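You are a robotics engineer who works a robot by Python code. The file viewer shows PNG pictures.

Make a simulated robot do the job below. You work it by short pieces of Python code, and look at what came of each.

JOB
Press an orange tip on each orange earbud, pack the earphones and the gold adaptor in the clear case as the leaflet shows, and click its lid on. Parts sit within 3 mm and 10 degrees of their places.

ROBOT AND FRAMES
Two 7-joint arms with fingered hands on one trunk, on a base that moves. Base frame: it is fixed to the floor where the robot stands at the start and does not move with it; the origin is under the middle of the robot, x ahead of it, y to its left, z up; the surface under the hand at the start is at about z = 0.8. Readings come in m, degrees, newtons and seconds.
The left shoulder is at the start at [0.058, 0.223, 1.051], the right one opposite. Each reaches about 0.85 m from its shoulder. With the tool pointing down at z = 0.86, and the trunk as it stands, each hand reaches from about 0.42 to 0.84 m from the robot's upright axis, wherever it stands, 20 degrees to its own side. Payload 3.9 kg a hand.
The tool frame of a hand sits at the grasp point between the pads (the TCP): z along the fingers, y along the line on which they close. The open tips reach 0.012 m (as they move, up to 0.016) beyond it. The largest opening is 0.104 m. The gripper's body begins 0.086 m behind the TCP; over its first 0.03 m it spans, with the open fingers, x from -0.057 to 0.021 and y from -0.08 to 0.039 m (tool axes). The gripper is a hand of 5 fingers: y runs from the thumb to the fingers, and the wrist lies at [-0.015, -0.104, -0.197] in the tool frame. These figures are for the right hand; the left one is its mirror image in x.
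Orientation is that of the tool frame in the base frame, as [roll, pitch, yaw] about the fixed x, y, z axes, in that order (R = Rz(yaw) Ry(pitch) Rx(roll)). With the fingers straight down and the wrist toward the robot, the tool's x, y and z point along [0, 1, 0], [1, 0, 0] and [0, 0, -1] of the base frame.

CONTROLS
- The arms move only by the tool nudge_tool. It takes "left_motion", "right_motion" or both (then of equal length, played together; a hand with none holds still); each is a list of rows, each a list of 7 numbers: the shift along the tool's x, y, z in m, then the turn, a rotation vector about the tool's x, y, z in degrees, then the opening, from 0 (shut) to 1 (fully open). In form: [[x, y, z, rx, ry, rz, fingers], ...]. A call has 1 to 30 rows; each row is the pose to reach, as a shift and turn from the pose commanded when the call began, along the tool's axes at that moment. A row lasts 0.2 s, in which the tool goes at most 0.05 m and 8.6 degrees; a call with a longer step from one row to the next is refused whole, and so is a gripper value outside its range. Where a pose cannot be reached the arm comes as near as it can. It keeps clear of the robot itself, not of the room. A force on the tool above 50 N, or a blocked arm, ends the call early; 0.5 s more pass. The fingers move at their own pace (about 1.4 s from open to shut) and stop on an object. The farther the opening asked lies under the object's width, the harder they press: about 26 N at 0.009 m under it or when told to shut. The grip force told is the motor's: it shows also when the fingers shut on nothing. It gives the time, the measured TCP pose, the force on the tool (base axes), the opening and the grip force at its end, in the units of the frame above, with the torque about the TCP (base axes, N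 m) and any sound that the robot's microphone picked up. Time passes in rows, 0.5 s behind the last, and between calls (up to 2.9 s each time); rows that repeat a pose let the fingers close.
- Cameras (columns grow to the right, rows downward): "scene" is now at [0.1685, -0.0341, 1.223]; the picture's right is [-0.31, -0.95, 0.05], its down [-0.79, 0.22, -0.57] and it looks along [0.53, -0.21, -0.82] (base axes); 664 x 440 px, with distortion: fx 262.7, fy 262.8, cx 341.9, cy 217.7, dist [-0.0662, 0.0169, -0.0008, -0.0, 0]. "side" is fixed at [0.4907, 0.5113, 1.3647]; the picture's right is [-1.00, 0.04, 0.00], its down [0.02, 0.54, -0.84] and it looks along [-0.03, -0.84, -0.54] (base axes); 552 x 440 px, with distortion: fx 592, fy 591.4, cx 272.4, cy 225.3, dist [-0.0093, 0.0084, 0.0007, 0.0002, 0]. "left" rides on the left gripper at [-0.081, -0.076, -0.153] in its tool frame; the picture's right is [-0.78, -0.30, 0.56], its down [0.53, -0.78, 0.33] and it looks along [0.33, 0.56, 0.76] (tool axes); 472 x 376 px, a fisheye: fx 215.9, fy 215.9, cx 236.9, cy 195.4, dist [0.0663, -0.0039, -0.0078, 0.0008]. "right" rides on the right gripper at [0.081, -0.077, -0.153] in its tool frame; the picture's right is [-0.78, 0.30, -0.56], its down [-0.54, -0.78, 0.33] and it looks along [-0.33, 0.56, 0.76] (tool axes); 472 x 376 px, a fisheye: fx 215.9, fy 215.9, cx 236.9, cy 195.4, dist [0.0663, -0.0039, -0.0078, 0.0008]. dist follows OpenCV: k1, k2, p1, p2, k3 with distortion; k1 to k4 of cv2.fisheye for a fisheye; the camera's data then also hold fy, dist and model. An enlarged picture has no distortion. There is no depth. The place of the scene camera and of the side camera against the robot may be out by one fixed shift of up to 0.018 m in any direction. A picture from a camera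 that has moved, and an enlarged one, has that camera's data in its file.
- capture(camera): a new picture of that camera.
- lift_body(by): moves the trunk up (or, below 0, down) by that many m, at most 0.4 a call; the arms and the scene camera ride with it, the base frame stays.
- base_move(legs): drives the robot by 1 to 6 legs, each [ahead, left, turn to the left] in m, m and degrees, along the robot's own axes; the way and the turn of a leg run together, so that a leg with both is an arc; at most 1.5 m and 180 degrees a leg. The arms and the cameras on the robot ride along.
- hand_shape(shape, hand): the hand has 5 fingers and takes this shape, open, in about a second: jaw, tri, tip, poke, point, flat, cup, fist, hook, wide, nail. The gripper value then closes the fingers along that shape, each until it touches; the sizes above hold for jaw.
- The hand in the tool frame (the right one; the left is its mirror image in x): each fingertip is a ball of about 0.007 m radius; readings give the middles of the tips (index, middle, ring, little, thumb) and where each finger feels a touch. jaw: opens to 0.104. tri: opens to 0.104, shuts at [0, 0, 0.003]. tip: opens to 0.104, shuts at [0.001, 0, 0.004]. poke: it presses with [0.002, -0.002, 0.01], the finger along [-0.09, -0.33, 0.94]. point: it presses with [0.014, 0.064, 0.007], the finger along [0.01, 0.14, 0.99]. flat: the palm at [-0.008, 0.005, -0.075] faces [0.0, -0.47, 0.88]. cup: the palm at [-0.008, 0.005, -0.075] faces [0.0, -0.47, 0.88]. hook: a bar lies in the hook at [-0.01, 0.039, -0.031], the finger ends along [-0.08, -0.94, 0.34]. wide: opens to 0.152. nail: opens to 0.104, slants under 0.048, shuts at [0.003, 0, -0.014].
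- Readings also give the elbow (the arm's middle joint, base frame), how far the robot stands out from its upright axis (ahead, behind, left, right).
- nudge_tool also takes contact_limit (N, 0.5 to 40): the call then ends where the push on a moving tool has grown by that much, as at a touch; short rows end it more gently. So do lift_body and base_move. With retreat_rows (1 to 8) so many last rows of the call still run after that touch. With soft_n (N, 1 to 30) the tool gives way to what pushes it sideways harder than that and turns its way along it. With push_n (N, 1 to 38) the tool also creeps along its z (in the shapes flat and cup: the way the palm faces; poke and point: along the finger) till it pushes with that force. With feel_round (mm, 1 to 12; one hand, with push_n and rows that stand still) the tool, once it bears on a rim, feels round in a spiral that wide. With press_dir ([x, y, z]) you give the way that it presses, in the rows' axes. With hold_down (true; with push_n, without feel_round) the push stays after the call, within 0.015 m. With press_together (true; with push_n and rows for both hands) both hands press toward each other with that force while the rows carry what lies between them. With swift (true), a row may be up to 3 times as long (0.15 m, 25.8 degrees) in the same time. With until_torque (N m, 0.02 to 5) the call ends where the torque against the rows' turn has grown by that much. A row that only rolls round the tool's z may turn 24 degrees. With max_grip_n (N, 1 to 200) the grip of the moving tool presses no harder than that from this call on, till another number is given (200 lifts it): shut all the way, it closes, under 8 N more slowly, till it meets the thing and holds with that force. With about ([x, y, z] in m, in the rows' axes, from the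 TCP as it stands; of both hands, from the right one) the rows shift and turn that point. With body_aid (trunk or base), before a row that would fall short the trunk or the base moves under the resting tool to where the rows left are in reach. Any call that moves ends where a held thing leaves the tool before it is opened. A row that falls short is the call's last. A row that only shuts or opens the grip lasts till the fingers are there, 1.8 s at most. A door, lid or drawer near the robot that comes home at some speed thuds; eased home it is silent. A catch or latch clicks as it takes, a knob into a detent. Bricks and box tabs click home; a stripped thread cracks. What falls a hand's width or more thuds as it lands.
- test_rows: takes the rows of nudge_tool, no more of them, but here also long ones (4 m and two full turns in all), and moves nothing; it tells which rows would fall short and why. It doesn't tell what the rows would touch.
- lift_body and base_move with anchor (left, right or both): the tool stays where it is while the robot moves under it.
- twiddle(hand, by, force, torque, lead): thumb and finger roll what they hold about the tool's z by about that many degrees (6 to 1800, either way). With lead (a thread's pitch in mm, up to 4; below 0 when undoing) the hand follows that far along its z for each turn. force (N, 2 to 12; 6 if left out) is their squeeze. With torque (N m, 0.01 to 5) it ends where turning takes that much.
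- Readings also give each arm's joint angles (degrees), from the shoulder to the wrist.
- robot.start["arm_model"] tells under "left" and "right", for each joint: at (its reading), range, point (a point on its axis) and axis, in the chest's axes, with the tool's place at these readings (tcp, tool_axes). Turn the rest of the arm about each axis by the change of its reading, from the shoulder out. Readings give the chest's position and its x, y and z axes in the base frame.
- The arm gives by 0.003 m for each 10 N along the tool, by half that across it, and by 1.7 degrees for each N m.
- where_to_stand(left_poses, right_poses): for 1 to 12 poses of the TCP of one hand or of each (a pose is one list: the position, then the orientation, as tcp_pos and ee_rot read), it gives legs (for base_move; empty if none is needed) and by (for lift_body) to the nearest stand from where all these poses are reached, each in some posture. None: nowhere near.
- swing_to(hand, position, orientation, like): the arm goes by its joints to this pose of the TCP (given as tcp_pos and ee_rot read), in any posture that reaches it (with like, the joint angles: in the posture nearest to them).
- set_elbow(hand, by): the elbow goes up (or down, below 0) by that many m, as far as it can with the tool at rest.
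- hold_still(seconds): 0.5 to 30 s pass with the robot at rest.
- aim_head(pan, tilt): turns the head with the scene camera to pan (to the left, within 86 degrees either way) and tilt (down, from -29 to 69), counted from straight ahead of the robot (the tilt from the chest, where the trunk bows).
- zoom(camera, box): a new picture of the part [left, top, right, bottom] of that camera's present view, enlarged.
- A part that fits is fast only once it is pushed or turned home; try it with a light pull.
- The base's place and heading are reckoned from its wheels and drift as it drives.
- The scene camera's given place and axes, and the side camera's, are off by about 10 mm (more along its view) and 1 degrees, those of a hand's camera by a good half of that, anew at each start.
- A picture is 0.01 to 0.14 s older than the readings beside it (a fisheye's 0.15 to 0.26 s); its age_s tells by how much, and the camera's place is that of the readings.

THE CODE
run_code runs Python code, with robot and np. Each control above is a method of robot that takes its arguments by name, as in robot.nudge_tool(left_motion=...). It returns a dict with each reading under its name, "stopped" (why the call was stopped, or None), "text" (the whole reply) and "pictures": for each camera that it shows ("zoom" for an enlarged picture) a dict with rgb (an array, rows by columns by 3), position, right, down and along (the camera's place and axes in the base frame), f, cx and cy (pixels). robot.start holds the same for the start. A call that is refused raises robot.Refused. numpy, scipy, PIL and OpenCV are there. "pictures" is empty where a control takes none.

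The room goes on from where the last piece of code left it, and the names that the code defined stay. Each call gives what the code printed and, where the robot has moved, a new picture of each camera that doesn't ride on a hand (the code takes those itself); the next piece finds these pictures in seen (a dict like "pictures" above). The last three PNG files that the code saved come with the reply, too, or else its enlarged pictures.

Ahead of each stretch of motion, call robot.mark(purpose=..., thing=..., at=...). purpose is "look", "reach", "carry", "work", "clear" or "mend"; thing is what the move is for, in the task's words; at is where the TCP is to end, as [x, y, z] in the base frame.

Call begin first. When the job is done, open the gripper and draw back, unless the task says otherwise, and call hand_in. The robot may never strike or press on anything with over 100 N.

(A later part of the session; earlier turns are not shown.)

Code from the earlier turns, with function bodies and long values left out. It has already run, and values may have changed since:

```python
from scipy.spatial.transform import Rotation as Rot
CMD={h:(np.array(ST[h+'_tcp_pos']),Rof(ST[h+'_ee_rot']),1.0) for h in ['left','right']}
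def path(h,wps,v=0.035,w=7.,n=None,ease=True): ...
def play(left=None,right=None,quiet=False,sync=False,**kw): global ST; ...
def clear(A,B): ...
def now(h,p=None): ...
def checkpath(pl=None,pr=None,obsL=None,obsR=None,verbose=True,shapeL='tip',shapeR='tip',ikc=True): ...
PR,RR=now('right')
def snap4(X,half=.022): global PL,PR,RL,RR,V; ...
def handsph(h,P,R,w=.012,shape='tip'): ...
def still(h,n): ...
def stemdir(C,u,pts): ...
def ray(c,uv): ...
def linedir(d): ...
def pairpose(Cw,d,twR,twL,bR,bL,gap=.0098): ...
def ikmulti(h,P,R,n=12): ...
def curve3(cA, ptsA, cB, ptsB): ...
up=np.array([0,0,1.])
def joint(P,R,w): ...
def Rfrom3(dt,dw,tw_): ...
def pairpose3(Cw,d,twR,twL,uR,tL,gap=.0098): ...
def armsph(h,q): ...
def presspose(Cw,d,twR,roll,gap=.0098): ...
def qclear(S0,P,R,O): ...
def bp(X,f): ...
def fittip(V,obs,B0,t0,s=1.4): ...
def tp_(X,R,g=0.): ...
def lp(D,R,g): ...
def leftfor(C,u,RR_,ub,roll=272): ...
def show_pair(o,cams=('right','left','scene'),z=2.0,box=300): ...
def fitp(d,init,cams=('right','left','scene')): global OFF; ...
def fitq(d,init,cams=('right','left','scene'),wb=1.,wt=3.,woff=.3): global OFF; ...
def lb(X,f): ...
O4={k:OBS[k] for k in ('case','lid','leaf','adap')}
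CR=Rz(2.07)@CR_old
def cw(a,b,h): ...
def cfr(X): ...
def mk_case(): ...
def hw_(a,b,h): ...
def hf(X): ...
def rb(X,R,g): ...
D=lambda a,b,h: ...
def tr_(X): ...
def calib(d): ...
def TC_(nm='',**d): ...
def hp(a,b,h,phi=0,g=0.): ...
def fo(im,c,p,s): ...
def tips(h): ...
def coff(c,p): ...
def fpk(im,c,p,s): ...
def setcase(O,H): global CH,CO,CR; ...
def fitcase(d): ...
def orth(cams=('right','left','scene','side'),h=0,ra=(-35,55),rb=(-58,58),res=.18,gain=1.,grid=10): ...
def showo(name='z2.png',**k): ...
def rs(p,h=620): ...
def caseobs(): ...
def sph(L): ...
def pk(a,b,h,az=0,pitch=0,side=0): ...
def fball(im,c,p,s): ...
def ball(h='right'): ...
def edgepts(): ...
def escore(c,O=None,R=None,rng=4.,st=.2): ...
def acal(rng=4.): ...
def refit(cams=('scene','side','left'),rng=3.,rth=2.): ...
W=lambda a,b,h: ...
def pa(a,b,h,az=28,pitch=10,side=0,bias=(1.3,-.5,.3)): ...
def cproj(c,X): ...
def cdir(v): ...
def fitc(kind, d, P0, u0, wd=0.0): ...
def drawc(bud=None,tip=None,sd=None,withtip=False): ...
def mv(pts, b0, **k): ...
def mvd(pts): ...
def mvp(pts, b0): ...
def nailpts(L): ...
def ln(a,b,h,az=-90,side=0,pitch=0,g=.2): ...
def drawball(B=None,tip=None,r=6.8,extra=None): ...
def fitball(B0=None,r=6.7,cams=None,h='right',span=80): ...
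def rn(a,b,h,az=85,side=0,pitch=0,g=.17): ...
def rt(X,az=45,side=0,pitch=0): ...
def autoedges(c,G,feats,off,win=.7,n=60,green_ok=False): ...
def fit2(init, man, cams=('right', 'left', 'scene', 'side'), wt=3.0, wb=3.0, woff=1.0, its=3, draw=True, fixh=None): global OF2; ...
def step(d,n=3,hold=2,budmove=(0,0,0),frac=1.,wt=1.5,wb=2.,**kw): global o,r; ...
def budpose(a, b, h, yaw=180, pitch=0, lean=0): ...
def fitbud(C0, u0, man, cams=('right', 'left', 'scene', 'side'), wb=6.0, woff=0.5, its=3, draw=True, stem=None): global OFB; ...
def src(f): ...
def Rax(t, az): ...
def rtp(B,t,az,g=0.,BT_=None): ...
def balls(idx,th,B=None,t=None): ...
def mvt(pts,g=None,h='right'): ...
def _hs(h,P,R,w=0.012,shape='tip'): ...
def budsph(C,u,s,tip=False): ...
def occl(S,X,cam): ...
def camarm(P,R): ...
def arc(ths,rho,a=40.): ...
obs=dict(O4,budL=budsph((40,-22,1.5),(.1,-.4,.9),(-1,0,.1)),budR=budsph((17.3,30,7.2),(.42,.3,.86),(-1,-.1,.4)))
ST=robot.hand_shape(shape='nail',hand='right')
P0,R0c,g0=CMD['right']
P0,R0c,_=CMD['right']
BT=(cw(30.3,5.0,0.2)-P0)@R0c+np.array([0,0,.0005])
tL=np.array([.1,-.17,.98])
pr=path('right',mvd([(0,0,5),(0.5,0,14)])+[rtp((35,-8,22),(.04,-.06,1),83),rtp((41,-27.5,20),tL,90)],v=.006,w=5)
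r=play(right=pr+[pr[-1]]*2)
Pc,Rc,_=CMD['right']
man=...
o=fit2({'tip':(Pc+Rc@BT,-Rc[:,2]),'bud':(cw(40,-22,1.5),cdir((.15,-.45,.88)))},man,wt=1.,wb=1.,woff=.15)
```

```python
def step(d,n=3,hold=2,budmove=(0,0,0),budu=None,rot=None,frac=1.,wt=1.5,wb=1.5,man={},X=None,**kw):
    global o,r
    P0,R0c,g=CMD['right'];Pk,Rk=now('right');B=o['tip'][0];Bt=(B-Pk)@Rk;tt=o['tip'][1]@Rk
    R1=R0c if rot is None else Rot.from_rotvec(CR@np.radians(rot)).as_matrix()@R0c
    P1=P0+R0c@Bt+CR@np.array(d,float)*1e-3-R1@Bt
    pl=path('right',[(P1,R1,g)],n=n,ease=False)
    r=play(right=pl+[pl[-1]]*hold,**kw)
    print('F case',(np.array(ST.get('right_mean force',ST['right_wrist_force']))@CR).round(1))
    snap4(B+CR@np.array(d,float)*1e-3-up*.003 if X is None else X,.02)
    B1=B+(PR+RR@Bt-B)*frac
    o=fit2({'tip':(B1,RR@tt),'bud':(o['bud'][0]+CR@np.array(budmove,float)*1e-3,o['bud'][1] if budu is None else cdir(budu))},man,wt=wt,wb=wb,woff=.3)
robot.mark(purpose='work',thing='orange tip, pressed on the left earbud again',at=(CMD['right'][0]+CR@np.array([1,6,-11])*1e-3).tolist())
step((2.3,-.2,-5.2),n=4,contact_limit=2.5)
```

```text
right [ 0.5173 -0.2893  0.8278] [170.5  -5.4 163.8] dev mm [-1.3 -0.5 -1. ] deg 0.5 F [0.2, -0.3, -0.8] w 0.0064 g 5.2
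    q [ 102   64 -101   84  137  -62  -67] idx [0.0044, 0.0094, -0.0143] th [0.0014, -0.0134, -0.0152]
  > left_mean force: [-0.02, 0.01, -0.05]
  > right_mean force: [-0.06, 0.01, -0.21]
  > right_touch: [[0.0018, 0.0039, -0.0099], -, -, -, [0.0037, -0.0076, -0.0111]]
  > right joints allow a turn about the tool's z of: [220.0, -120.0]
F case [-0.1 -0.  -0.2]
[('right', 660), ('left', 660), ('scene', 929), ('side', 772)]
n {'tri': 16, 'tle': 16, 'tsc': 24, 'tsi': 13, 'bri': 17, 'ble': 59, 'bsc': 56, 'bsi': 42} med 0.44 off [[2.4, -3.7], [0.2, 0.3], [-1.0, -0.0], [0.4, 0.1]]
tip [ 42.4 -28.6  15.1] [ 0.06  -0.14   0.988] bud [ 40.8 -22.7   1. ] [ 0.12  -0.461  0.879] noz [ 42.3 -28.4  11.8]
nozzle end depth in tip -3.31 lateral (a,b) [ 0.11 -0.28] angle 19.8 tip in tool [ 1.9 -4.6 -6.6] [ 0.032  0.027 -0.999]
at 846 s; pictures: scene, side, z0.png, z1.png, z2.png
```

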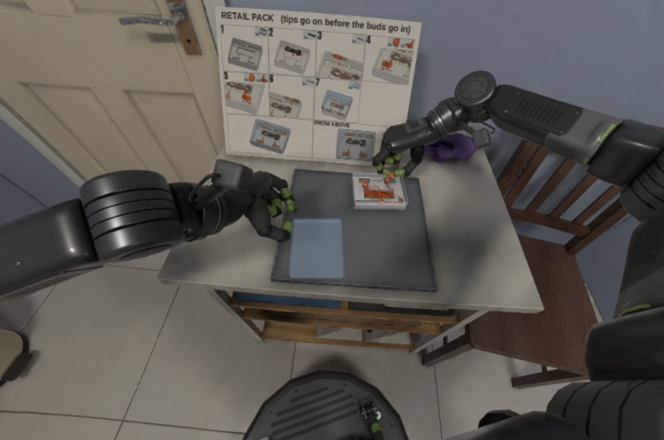

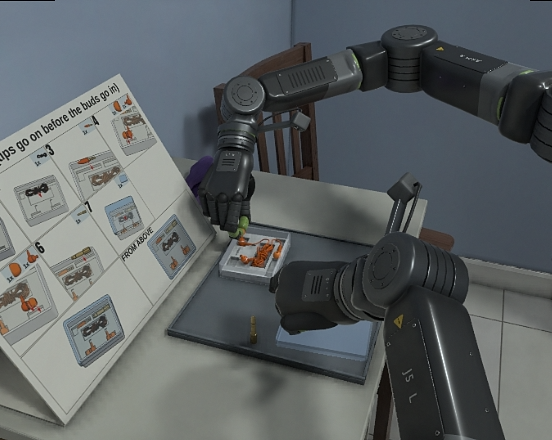

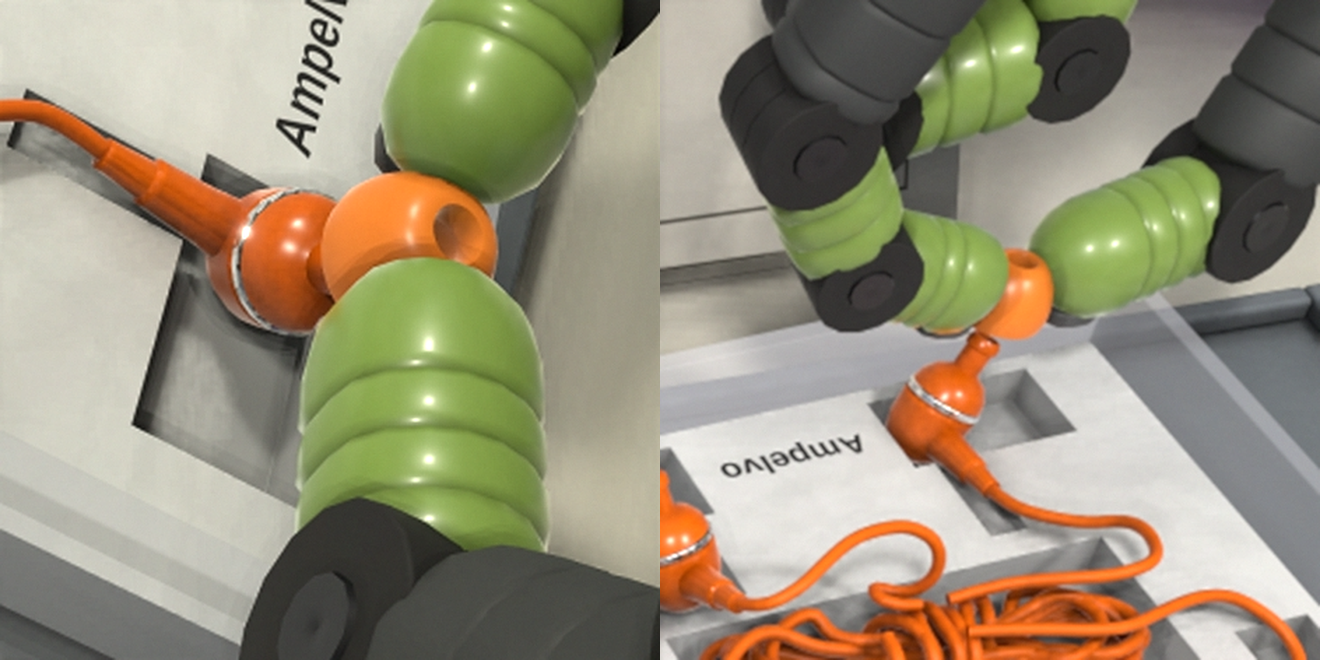

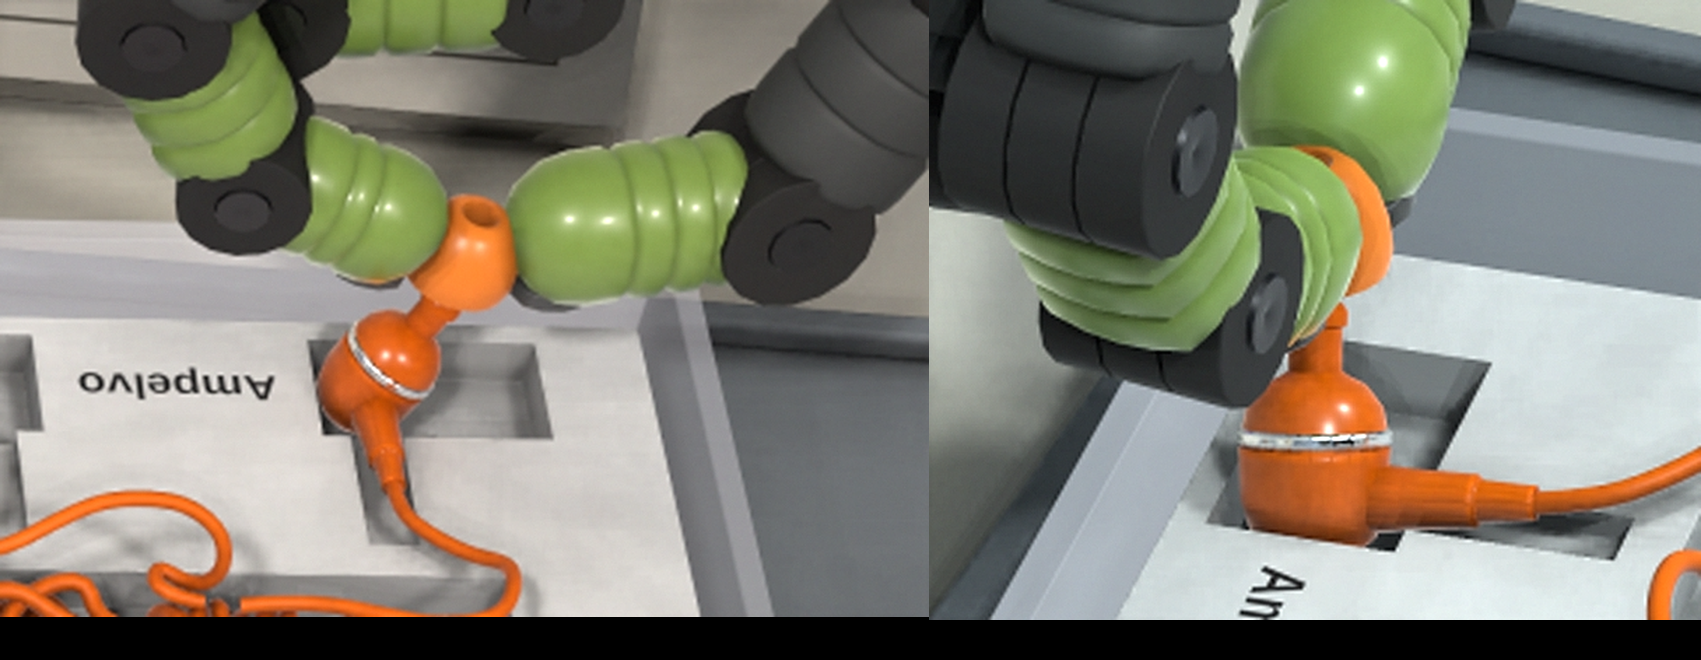

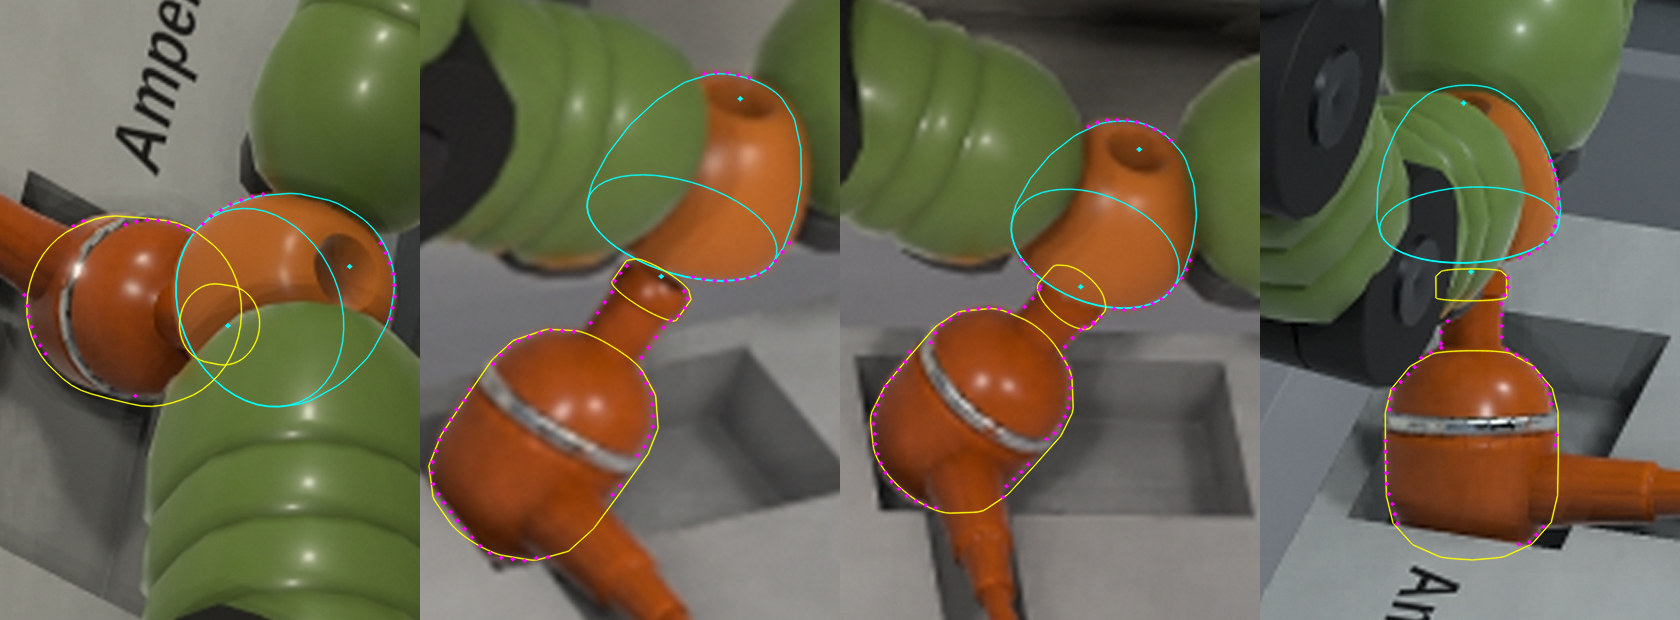

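```python
step((-.2,0,-3.6),n=4,contact_limit=2.2)
```

```text
right [ 0.5177 -0.2891  0.825 ] [170.5  -5.4 163.8] dev mm [0. 0. 0.] deg 0.0 F [-0.7, -0.1, 1.2] w 0.0064 g 4.7
    q [ 101   64 -101   84  137  -62  -67] idx [0.0044, 0.0094, -0.0143] th [0.0014, -0.0134, -0.0152]
  > left_mean force: [-0.46, 0.1, -0.61]
  > right_mean force: [0.04, -0.41, 1.94]
  > right_touch: [[0.0022, 0.0046, -0.0098], -, -, -, [0.0028, -0.0083, -0.0108]]
  > right joints allow a turn about the tool's z of: [230.0, -120.0]
  > stopped in row 6 (right hand): the force on the tool changed by as much as was asked; the commanded pose now lies on the row's line, as far along as the tool got
STOPPED stopped in row 6 (right hand): the force on the tool changed by as much as was asked; the commanded pose now lies on the row's line, as far along as the tool got
F case [ 0.2 -0.4  1.9]
[('right', 660), ('left', 660), ('scene', 929), ('side', 772)]
n {'tri': 14, 'tle': 19, 'tsc': 24, 'tsi': 12, 'bri': 20, 'ble': 44, 'bsc': 47, 'bsi': 30} med 0.46 off [[1.8, -2.8], [0.2, 0.3], [-1.1, -0.2], [0.4, -0.1]]
tip [ 42.3 -28.8  12.2] [ 0.061 -0.129  0.99 ] bud [ 41.1 -22.6   0.7] [ 0.113 -0.484  0.868] noz [ 42.4 -28.5  11.4]
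nozzle end depth in tip -0.82 lateral (a,b) [0.16 0.13] angle 21.9 tip in tool [ 2.2 -4.1 -7.8] [ 0.03   0.036 -0.999]
at 847 s; pictures: scene, side, z0.png, z1.png, z2.png
```

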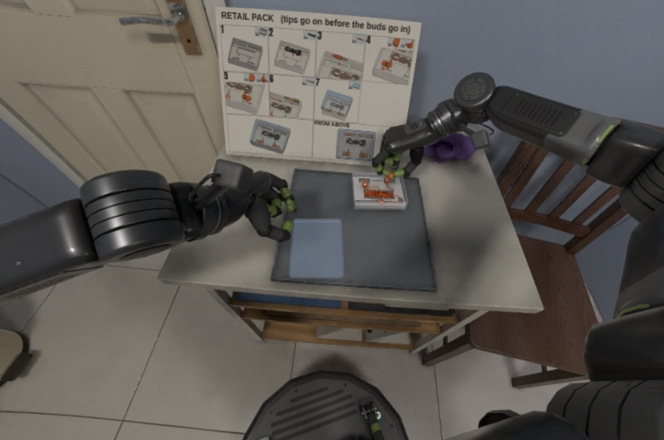

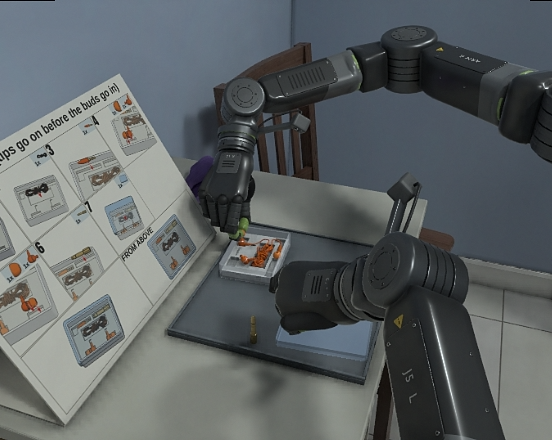

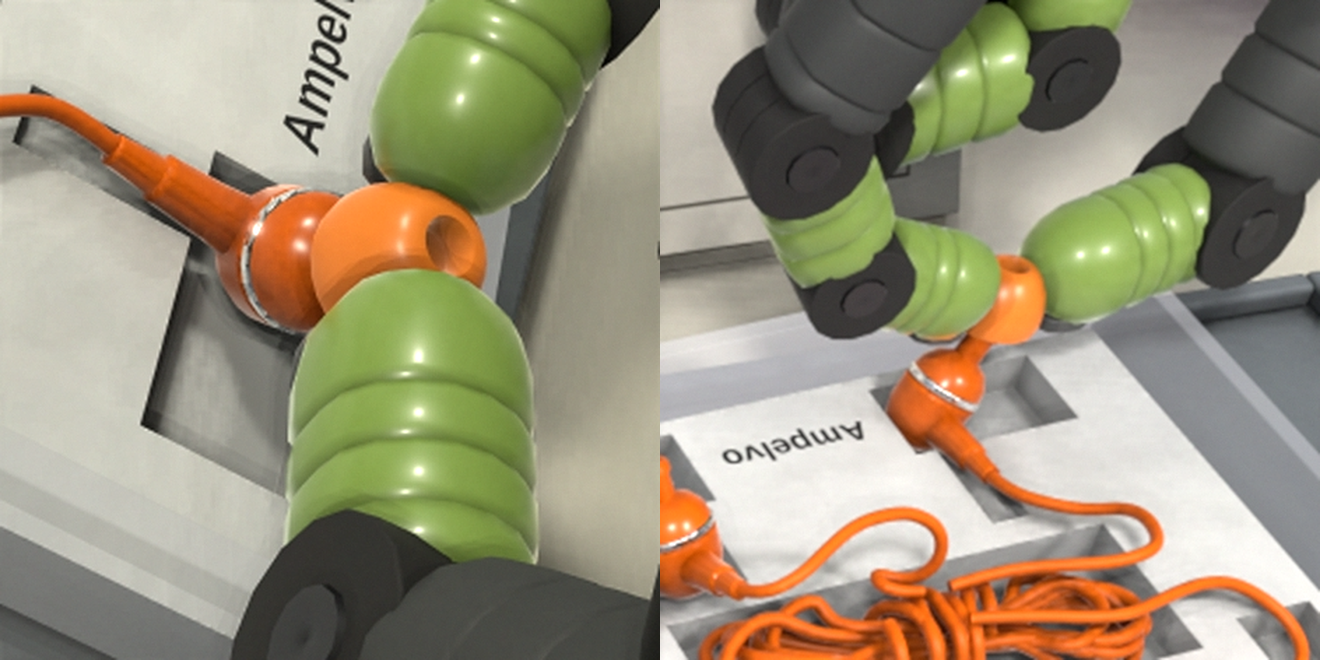

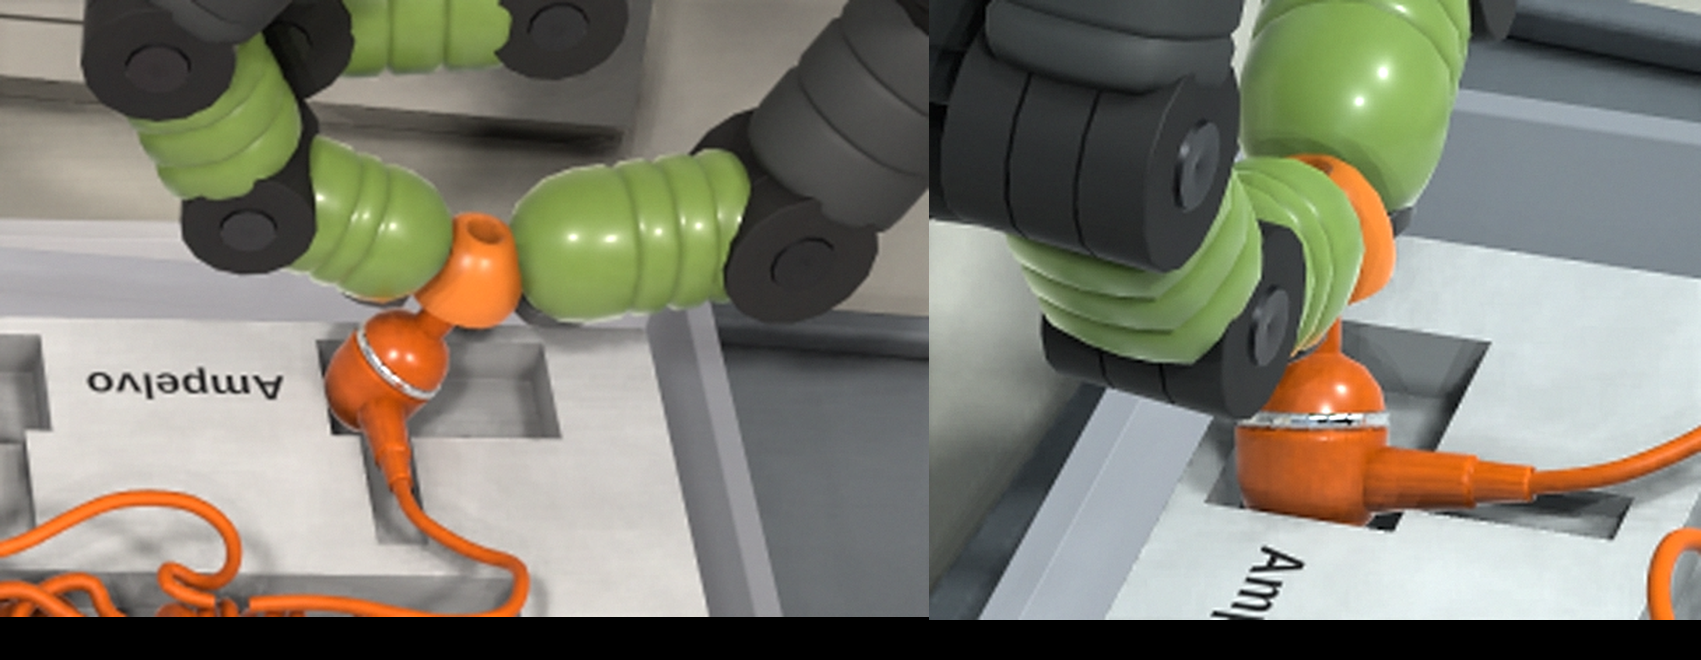

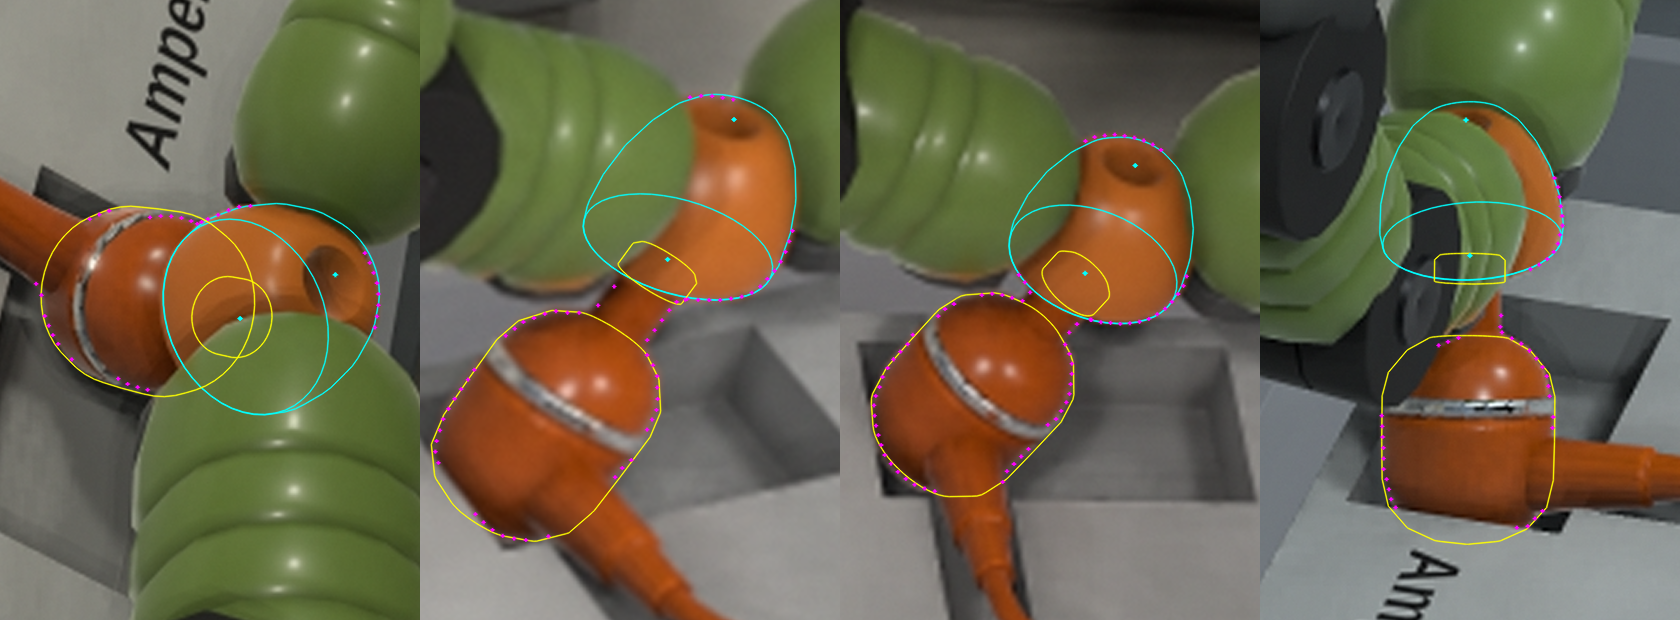

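```python
step((-.4,3.5,1.2),n=4,budu=(.1,-.32,.94),budmove=(0,.8,0),contact_limit=2.5)
```

```text
right [ 0.5179 -0.2858  0.8273] [170.5  -5.5 163.8] dev mm [-0.4 -0.2  1.1] deg 0.1 F [0.5, 0.5, -0.2] w 0.0064 g 5.7
    q [ 102   64 -100   84  137  -61  -67] idx [0.0044, 0.0094, -0.0143] th [0.0014, -0.0134, -0.0152]
  > left_mean force: [-0.03, 0.11, -0.02]
  > right_mean force: [0.04, 0.46, 0.5]
  > right_touch: [[0.0017, 0.003, -0.0096], -, -, -, [0.0022, -0.0071, -0.0113]]
  > right joints allow a turn about the tool's z of: [230.0, -120.0]
F case [-0.1  0.5  0.5]
[('right', 660), ('left', 660), ('scene', 929), ('side', 772)]
n {'tri': 17, 'tle': 18, 'tsc': 22, 'tsi': 13, 'bri': 13, 'ble': 47, 'bsc': 40, 'bsi': 21} med 0.39 off [[0.6, -3.4], [0.2, 0.4], [-1.1, -0.2], [0.4, -0.1]]
tip [ 41.6 -25.1  13.2] [ 0.07  -0.109  0.992] bud [ 41.1 -22.2   0.6] [ 0.05  -0.218  0.975] noz [ 41.7 -24.9  12.6]
nozzle end depth in tip -0.63 lateral (a,b) [0.09 0.1 ] angle 6.4 tip in tool [ 0.6 -3.8 -7.4] [ 0.024  0.058 -0.998]
at 849 s; pictures: scene, side, z0.png, z1.png, z2.png
```

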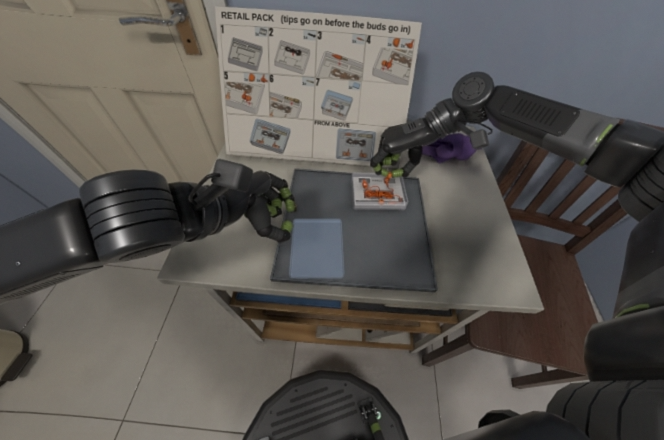

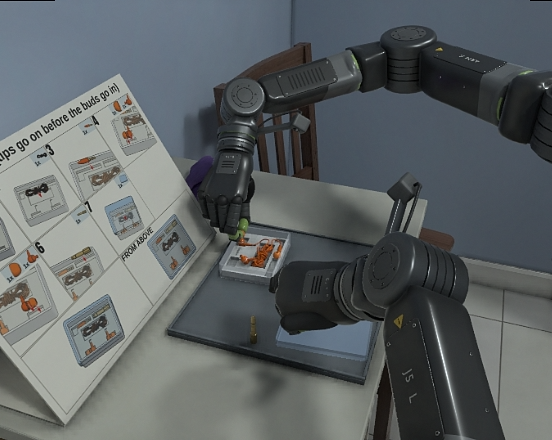

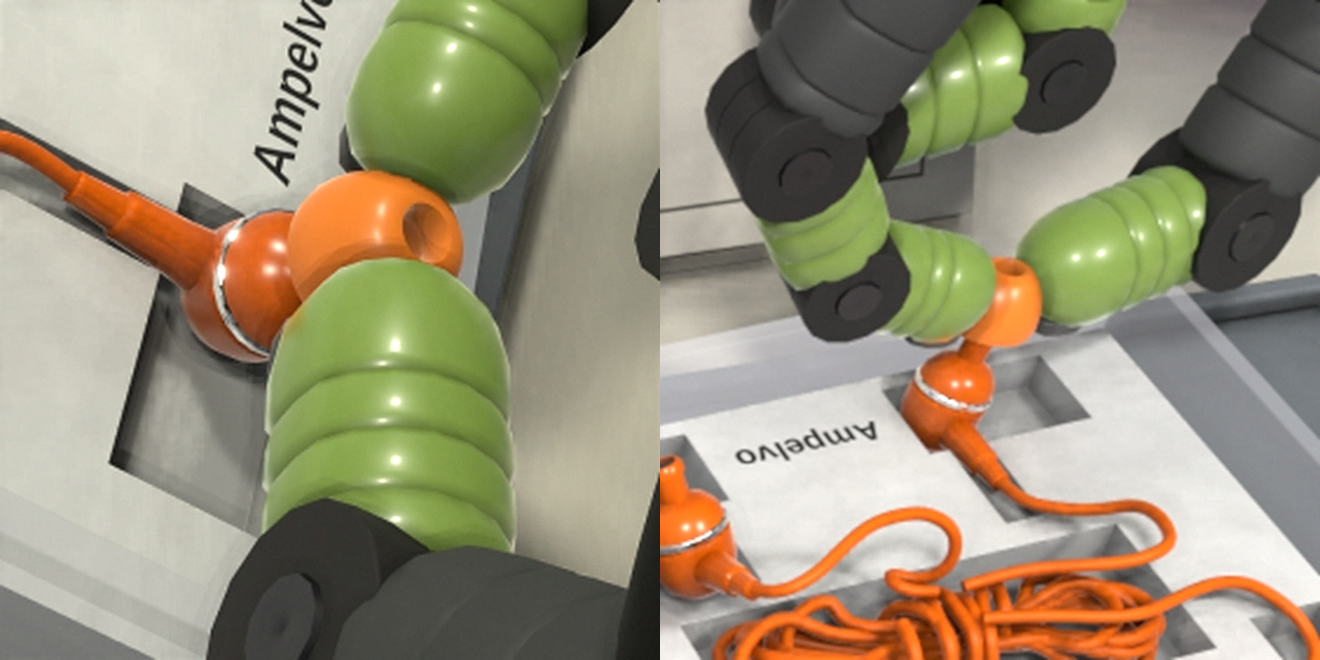

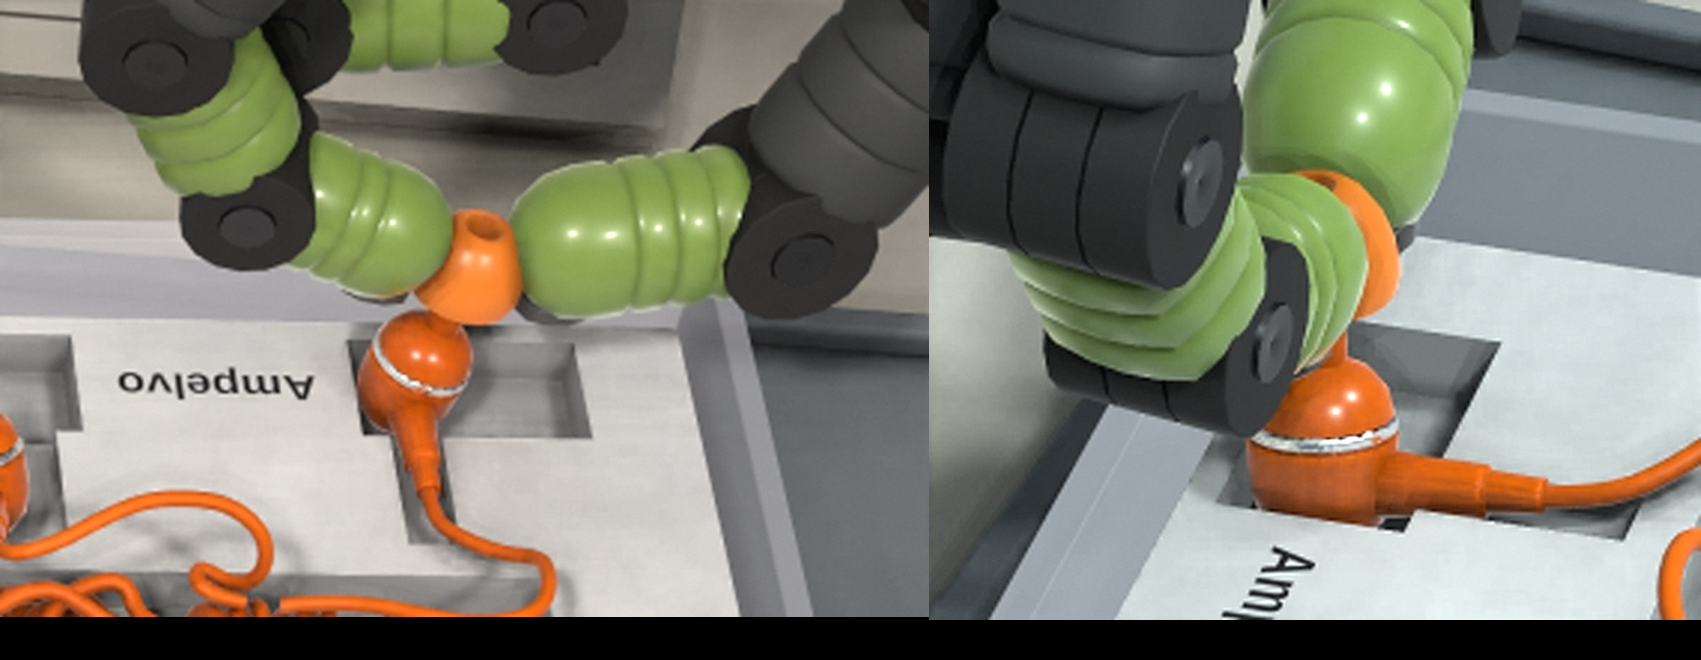

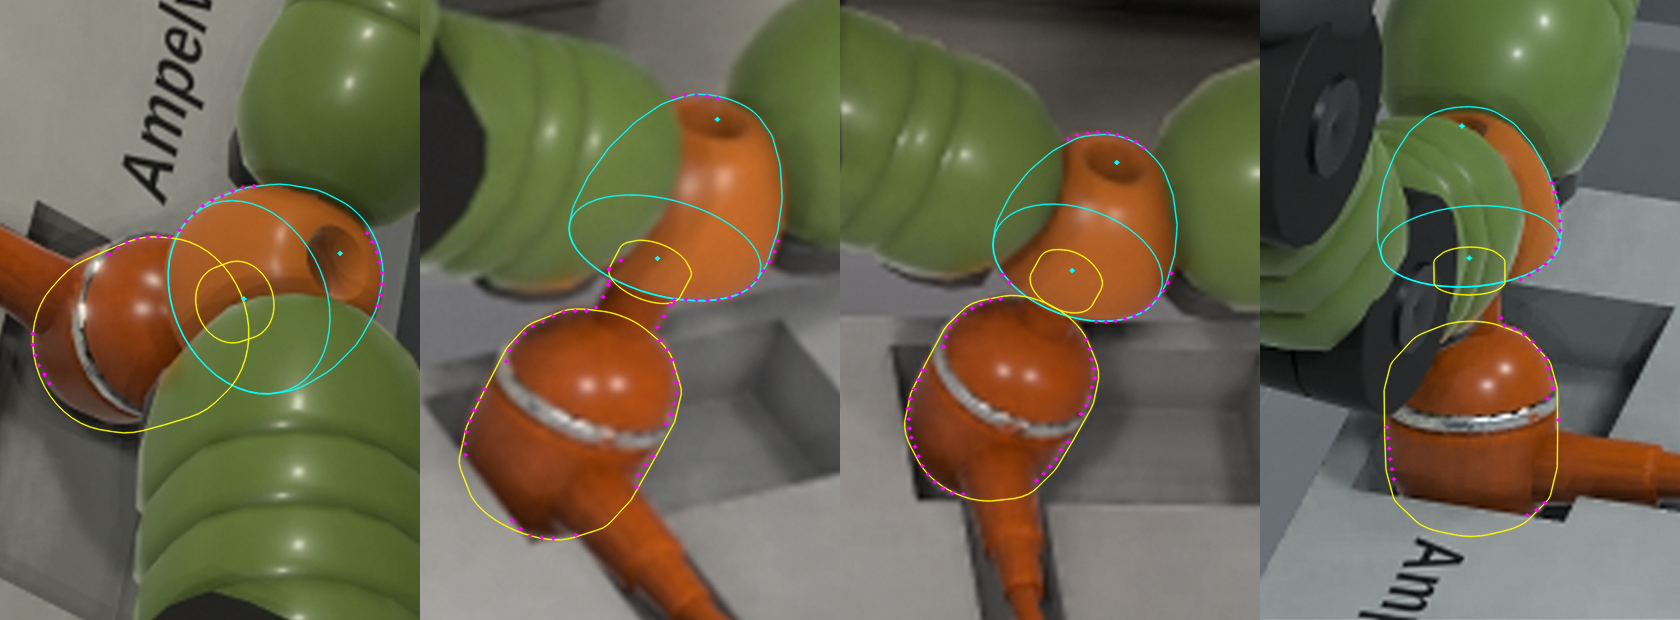

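```python
step((-.5,3.1,-.5),n=4,rot=(-8.5,-1.5,0),budu=(.03,0,1),budmove=(0,.4,0),contact_limit=3,max_grip_n=7)
```

```text
right [ 0.5166 -0.2843  0.8257] [179.   -3.7 163.1] dev mm [-2.  -0.7  0.7] deg 0.1 F [-0.3, 0.2, 1.0] w 0.0059 g 3.3
    q [ 106   62 -103   87  127  -61  -58] idx [0.004, 0.0079, -0.0145] th [0.0014, -0.0134, -0.0152]
  > left_mean force: [0.26, 0.01, 0.0]
  > right_mean force: [0.17, -0.08, 0.69]
  > right_touch: [[0.0015, 0.0041, -0.0113], -, -, -, [0.0029, -0.0074, -0.0121]]
  > right joints allow a turn about the tool's z of: [210.0, -120.0]
F case [ 0.2 -0.   0.7]
[('right', 660), ('left', 660), ('scene', 929), ('side', 772)]
n {'tri': 16, 'tle': 21, 'tsc': 22, 'tsi': 13, 'bri': 14, 'ble': 26, 'bsc': 30, 'bsi': 13} med 0.40 off [[1.1, -3.5], [0.4, 0.3], [-1.1, -0.2], [0.4, -0.1]]
tip [ 40.5 -23.2  13.1] [0.046 0.042 0.998] bud [ 40.4 -21.9   0.8] [-0.036  0.06   0.998] noz [ 39.9 -21.1  13.1]
nozzle end depth in tip 0.01 lateral (a,b) [-0.63  2.08] angle 4.8 tip in tool [ 1.9 -5.2 -8. ] [ 0.015  0.063 -0.998]
at 850 s; pictures: scene, side, z0.png, z1.png, z2.png
```

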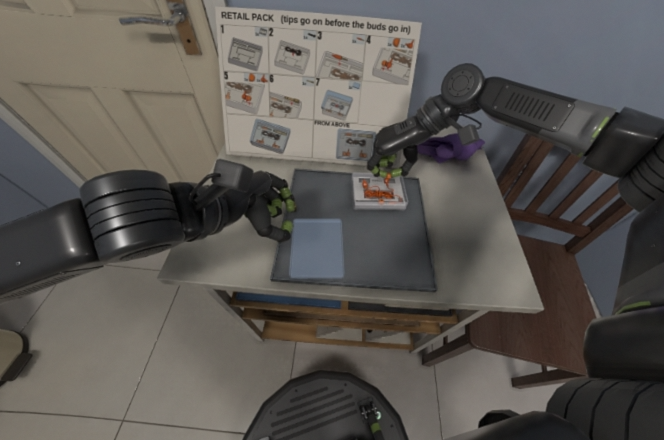

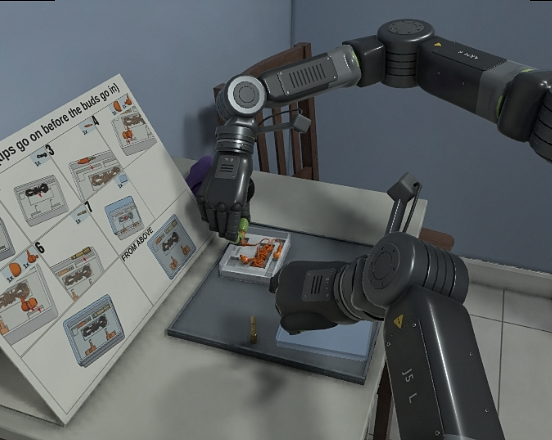

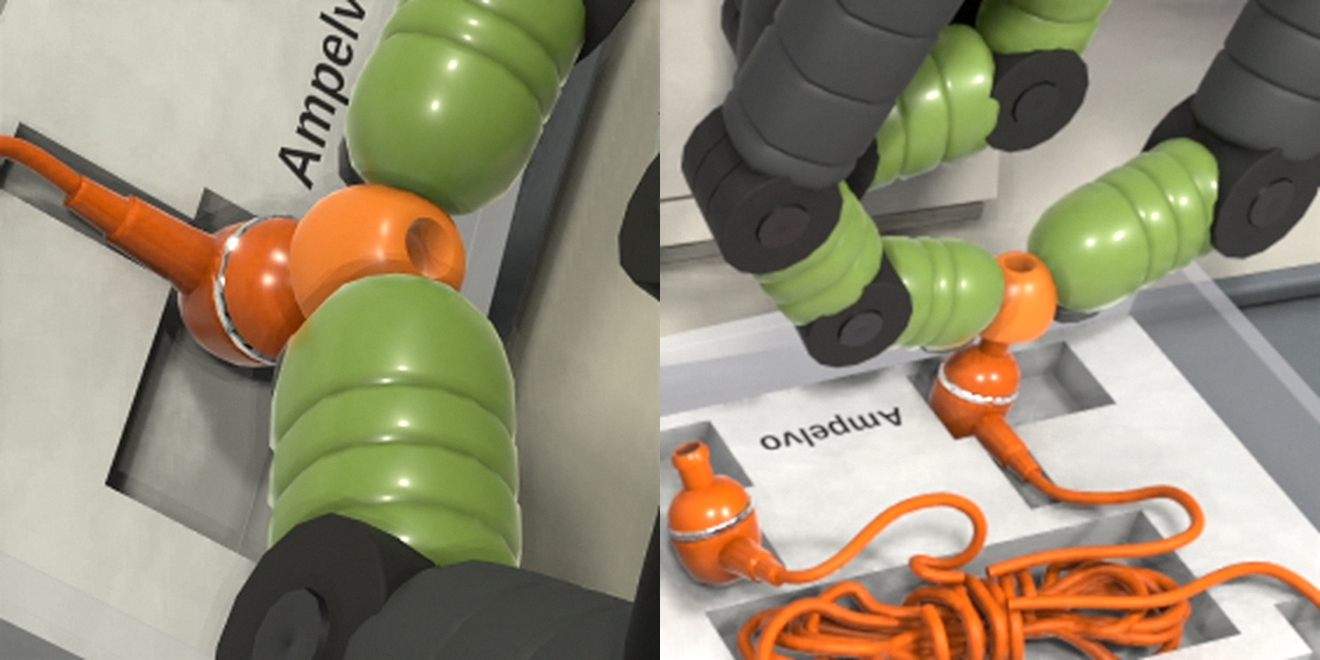

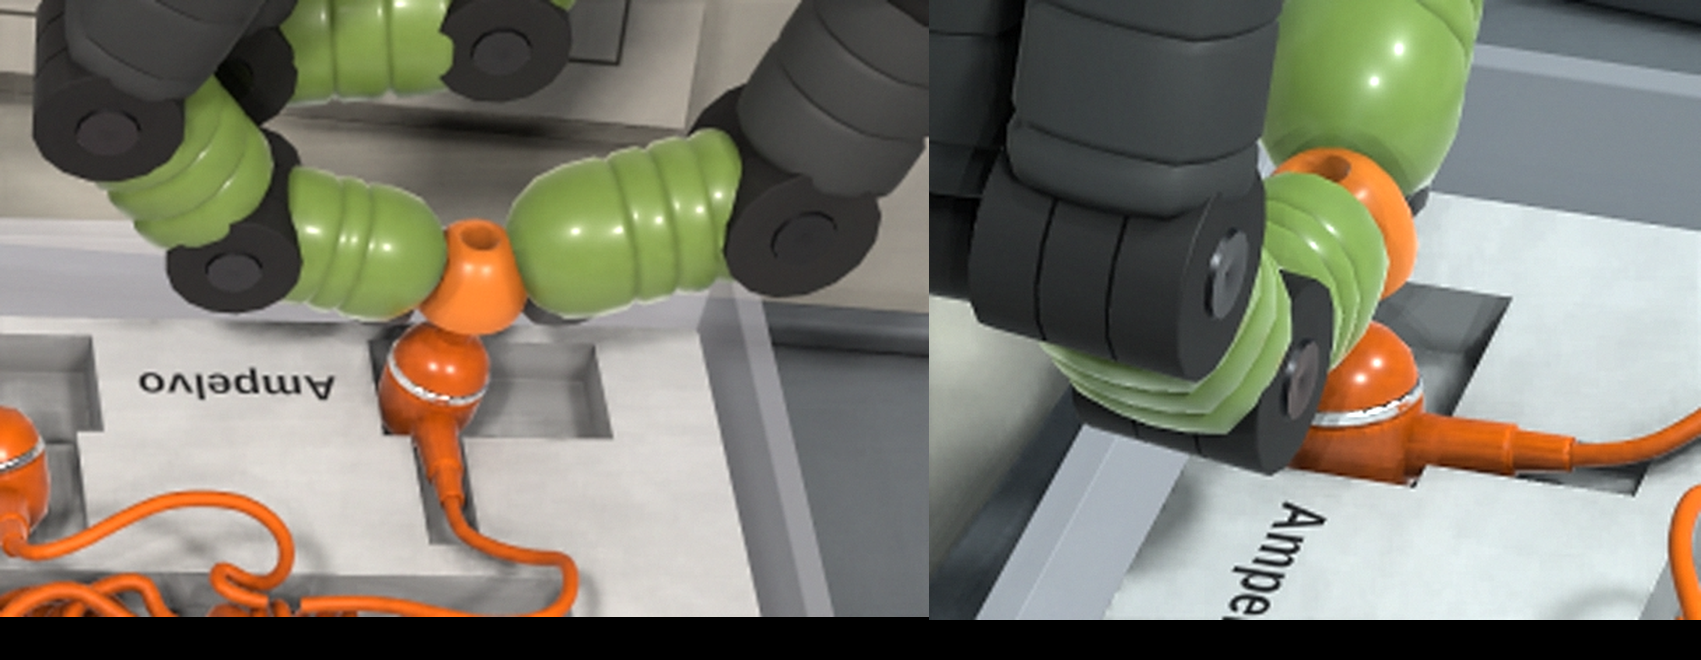

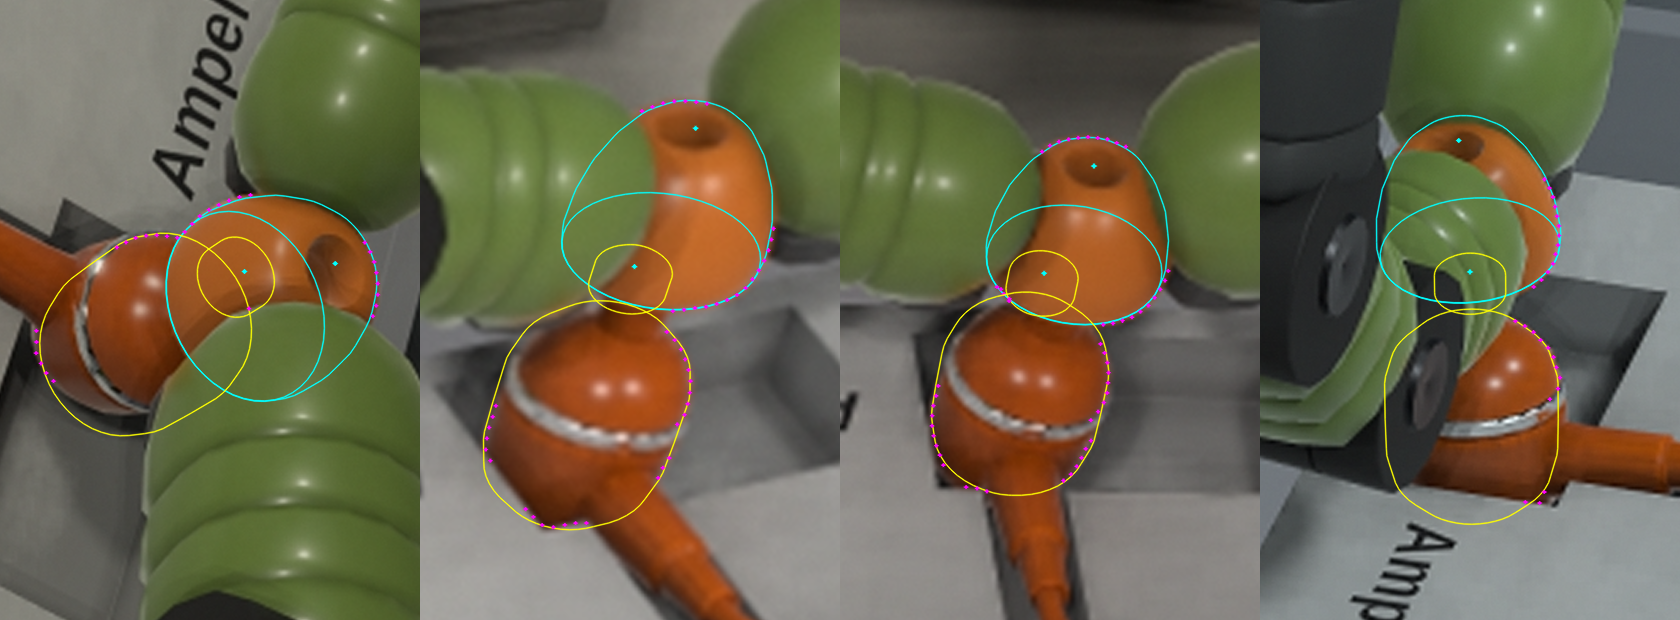

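```python
man={('bud','left'):{'ring':[(941,370),(950,387),(975,398),(1005,400),(1016,398)]},('bud','scene'):{'ring':[(390,370),(405,388),(440,401),(470,399),(486,392)]},('bud','side'):{'ring':[(1320,420),(1360,416),(1400,402),(1420,388)]},('bud','right'):{'ring':[(237,237),(222,265),(219,300),(230,332),(255,353)]},
('tip','right'):{'hole':[(428,249)]},('tip','left'):{'hole':[(1020,264)]},('tip','scene'):{'hole':[(480,237)]}}
o=fit2({'tip':o['tip'],'bud':(o['bud'][0],cdir((0,-.08,1)))},man,wt=1.,wb=.5,woff=.3)
```

```text
n {'tri': 17, 'tle': 19, 'tsc': 22, 'tsi': 12, 'bri': 16, 'ble': 33, 'bsc': 37, 'bsi': 14} med 0.44 off [[1.2, -3.9], [0.4, 0.3], [-1.1, -0.1], [0.4, -0.1]]
tip [ 40.7 -23.4  12.9] [0.049 0.045 0.998] bud [ 40.3 -22.    0.5] [ 0.001 -0.079  0.997] noz [ 40.3 -23.   12.7]
nozzle end depth in tip -0.21 lateral (a,b) [-0.39  0.41] angle 7.6 tip in tool [ 1.7 -5.4 -7.8] [ 0.013  0.065 -0.998]
at 850 s; pictures: z2.png
```

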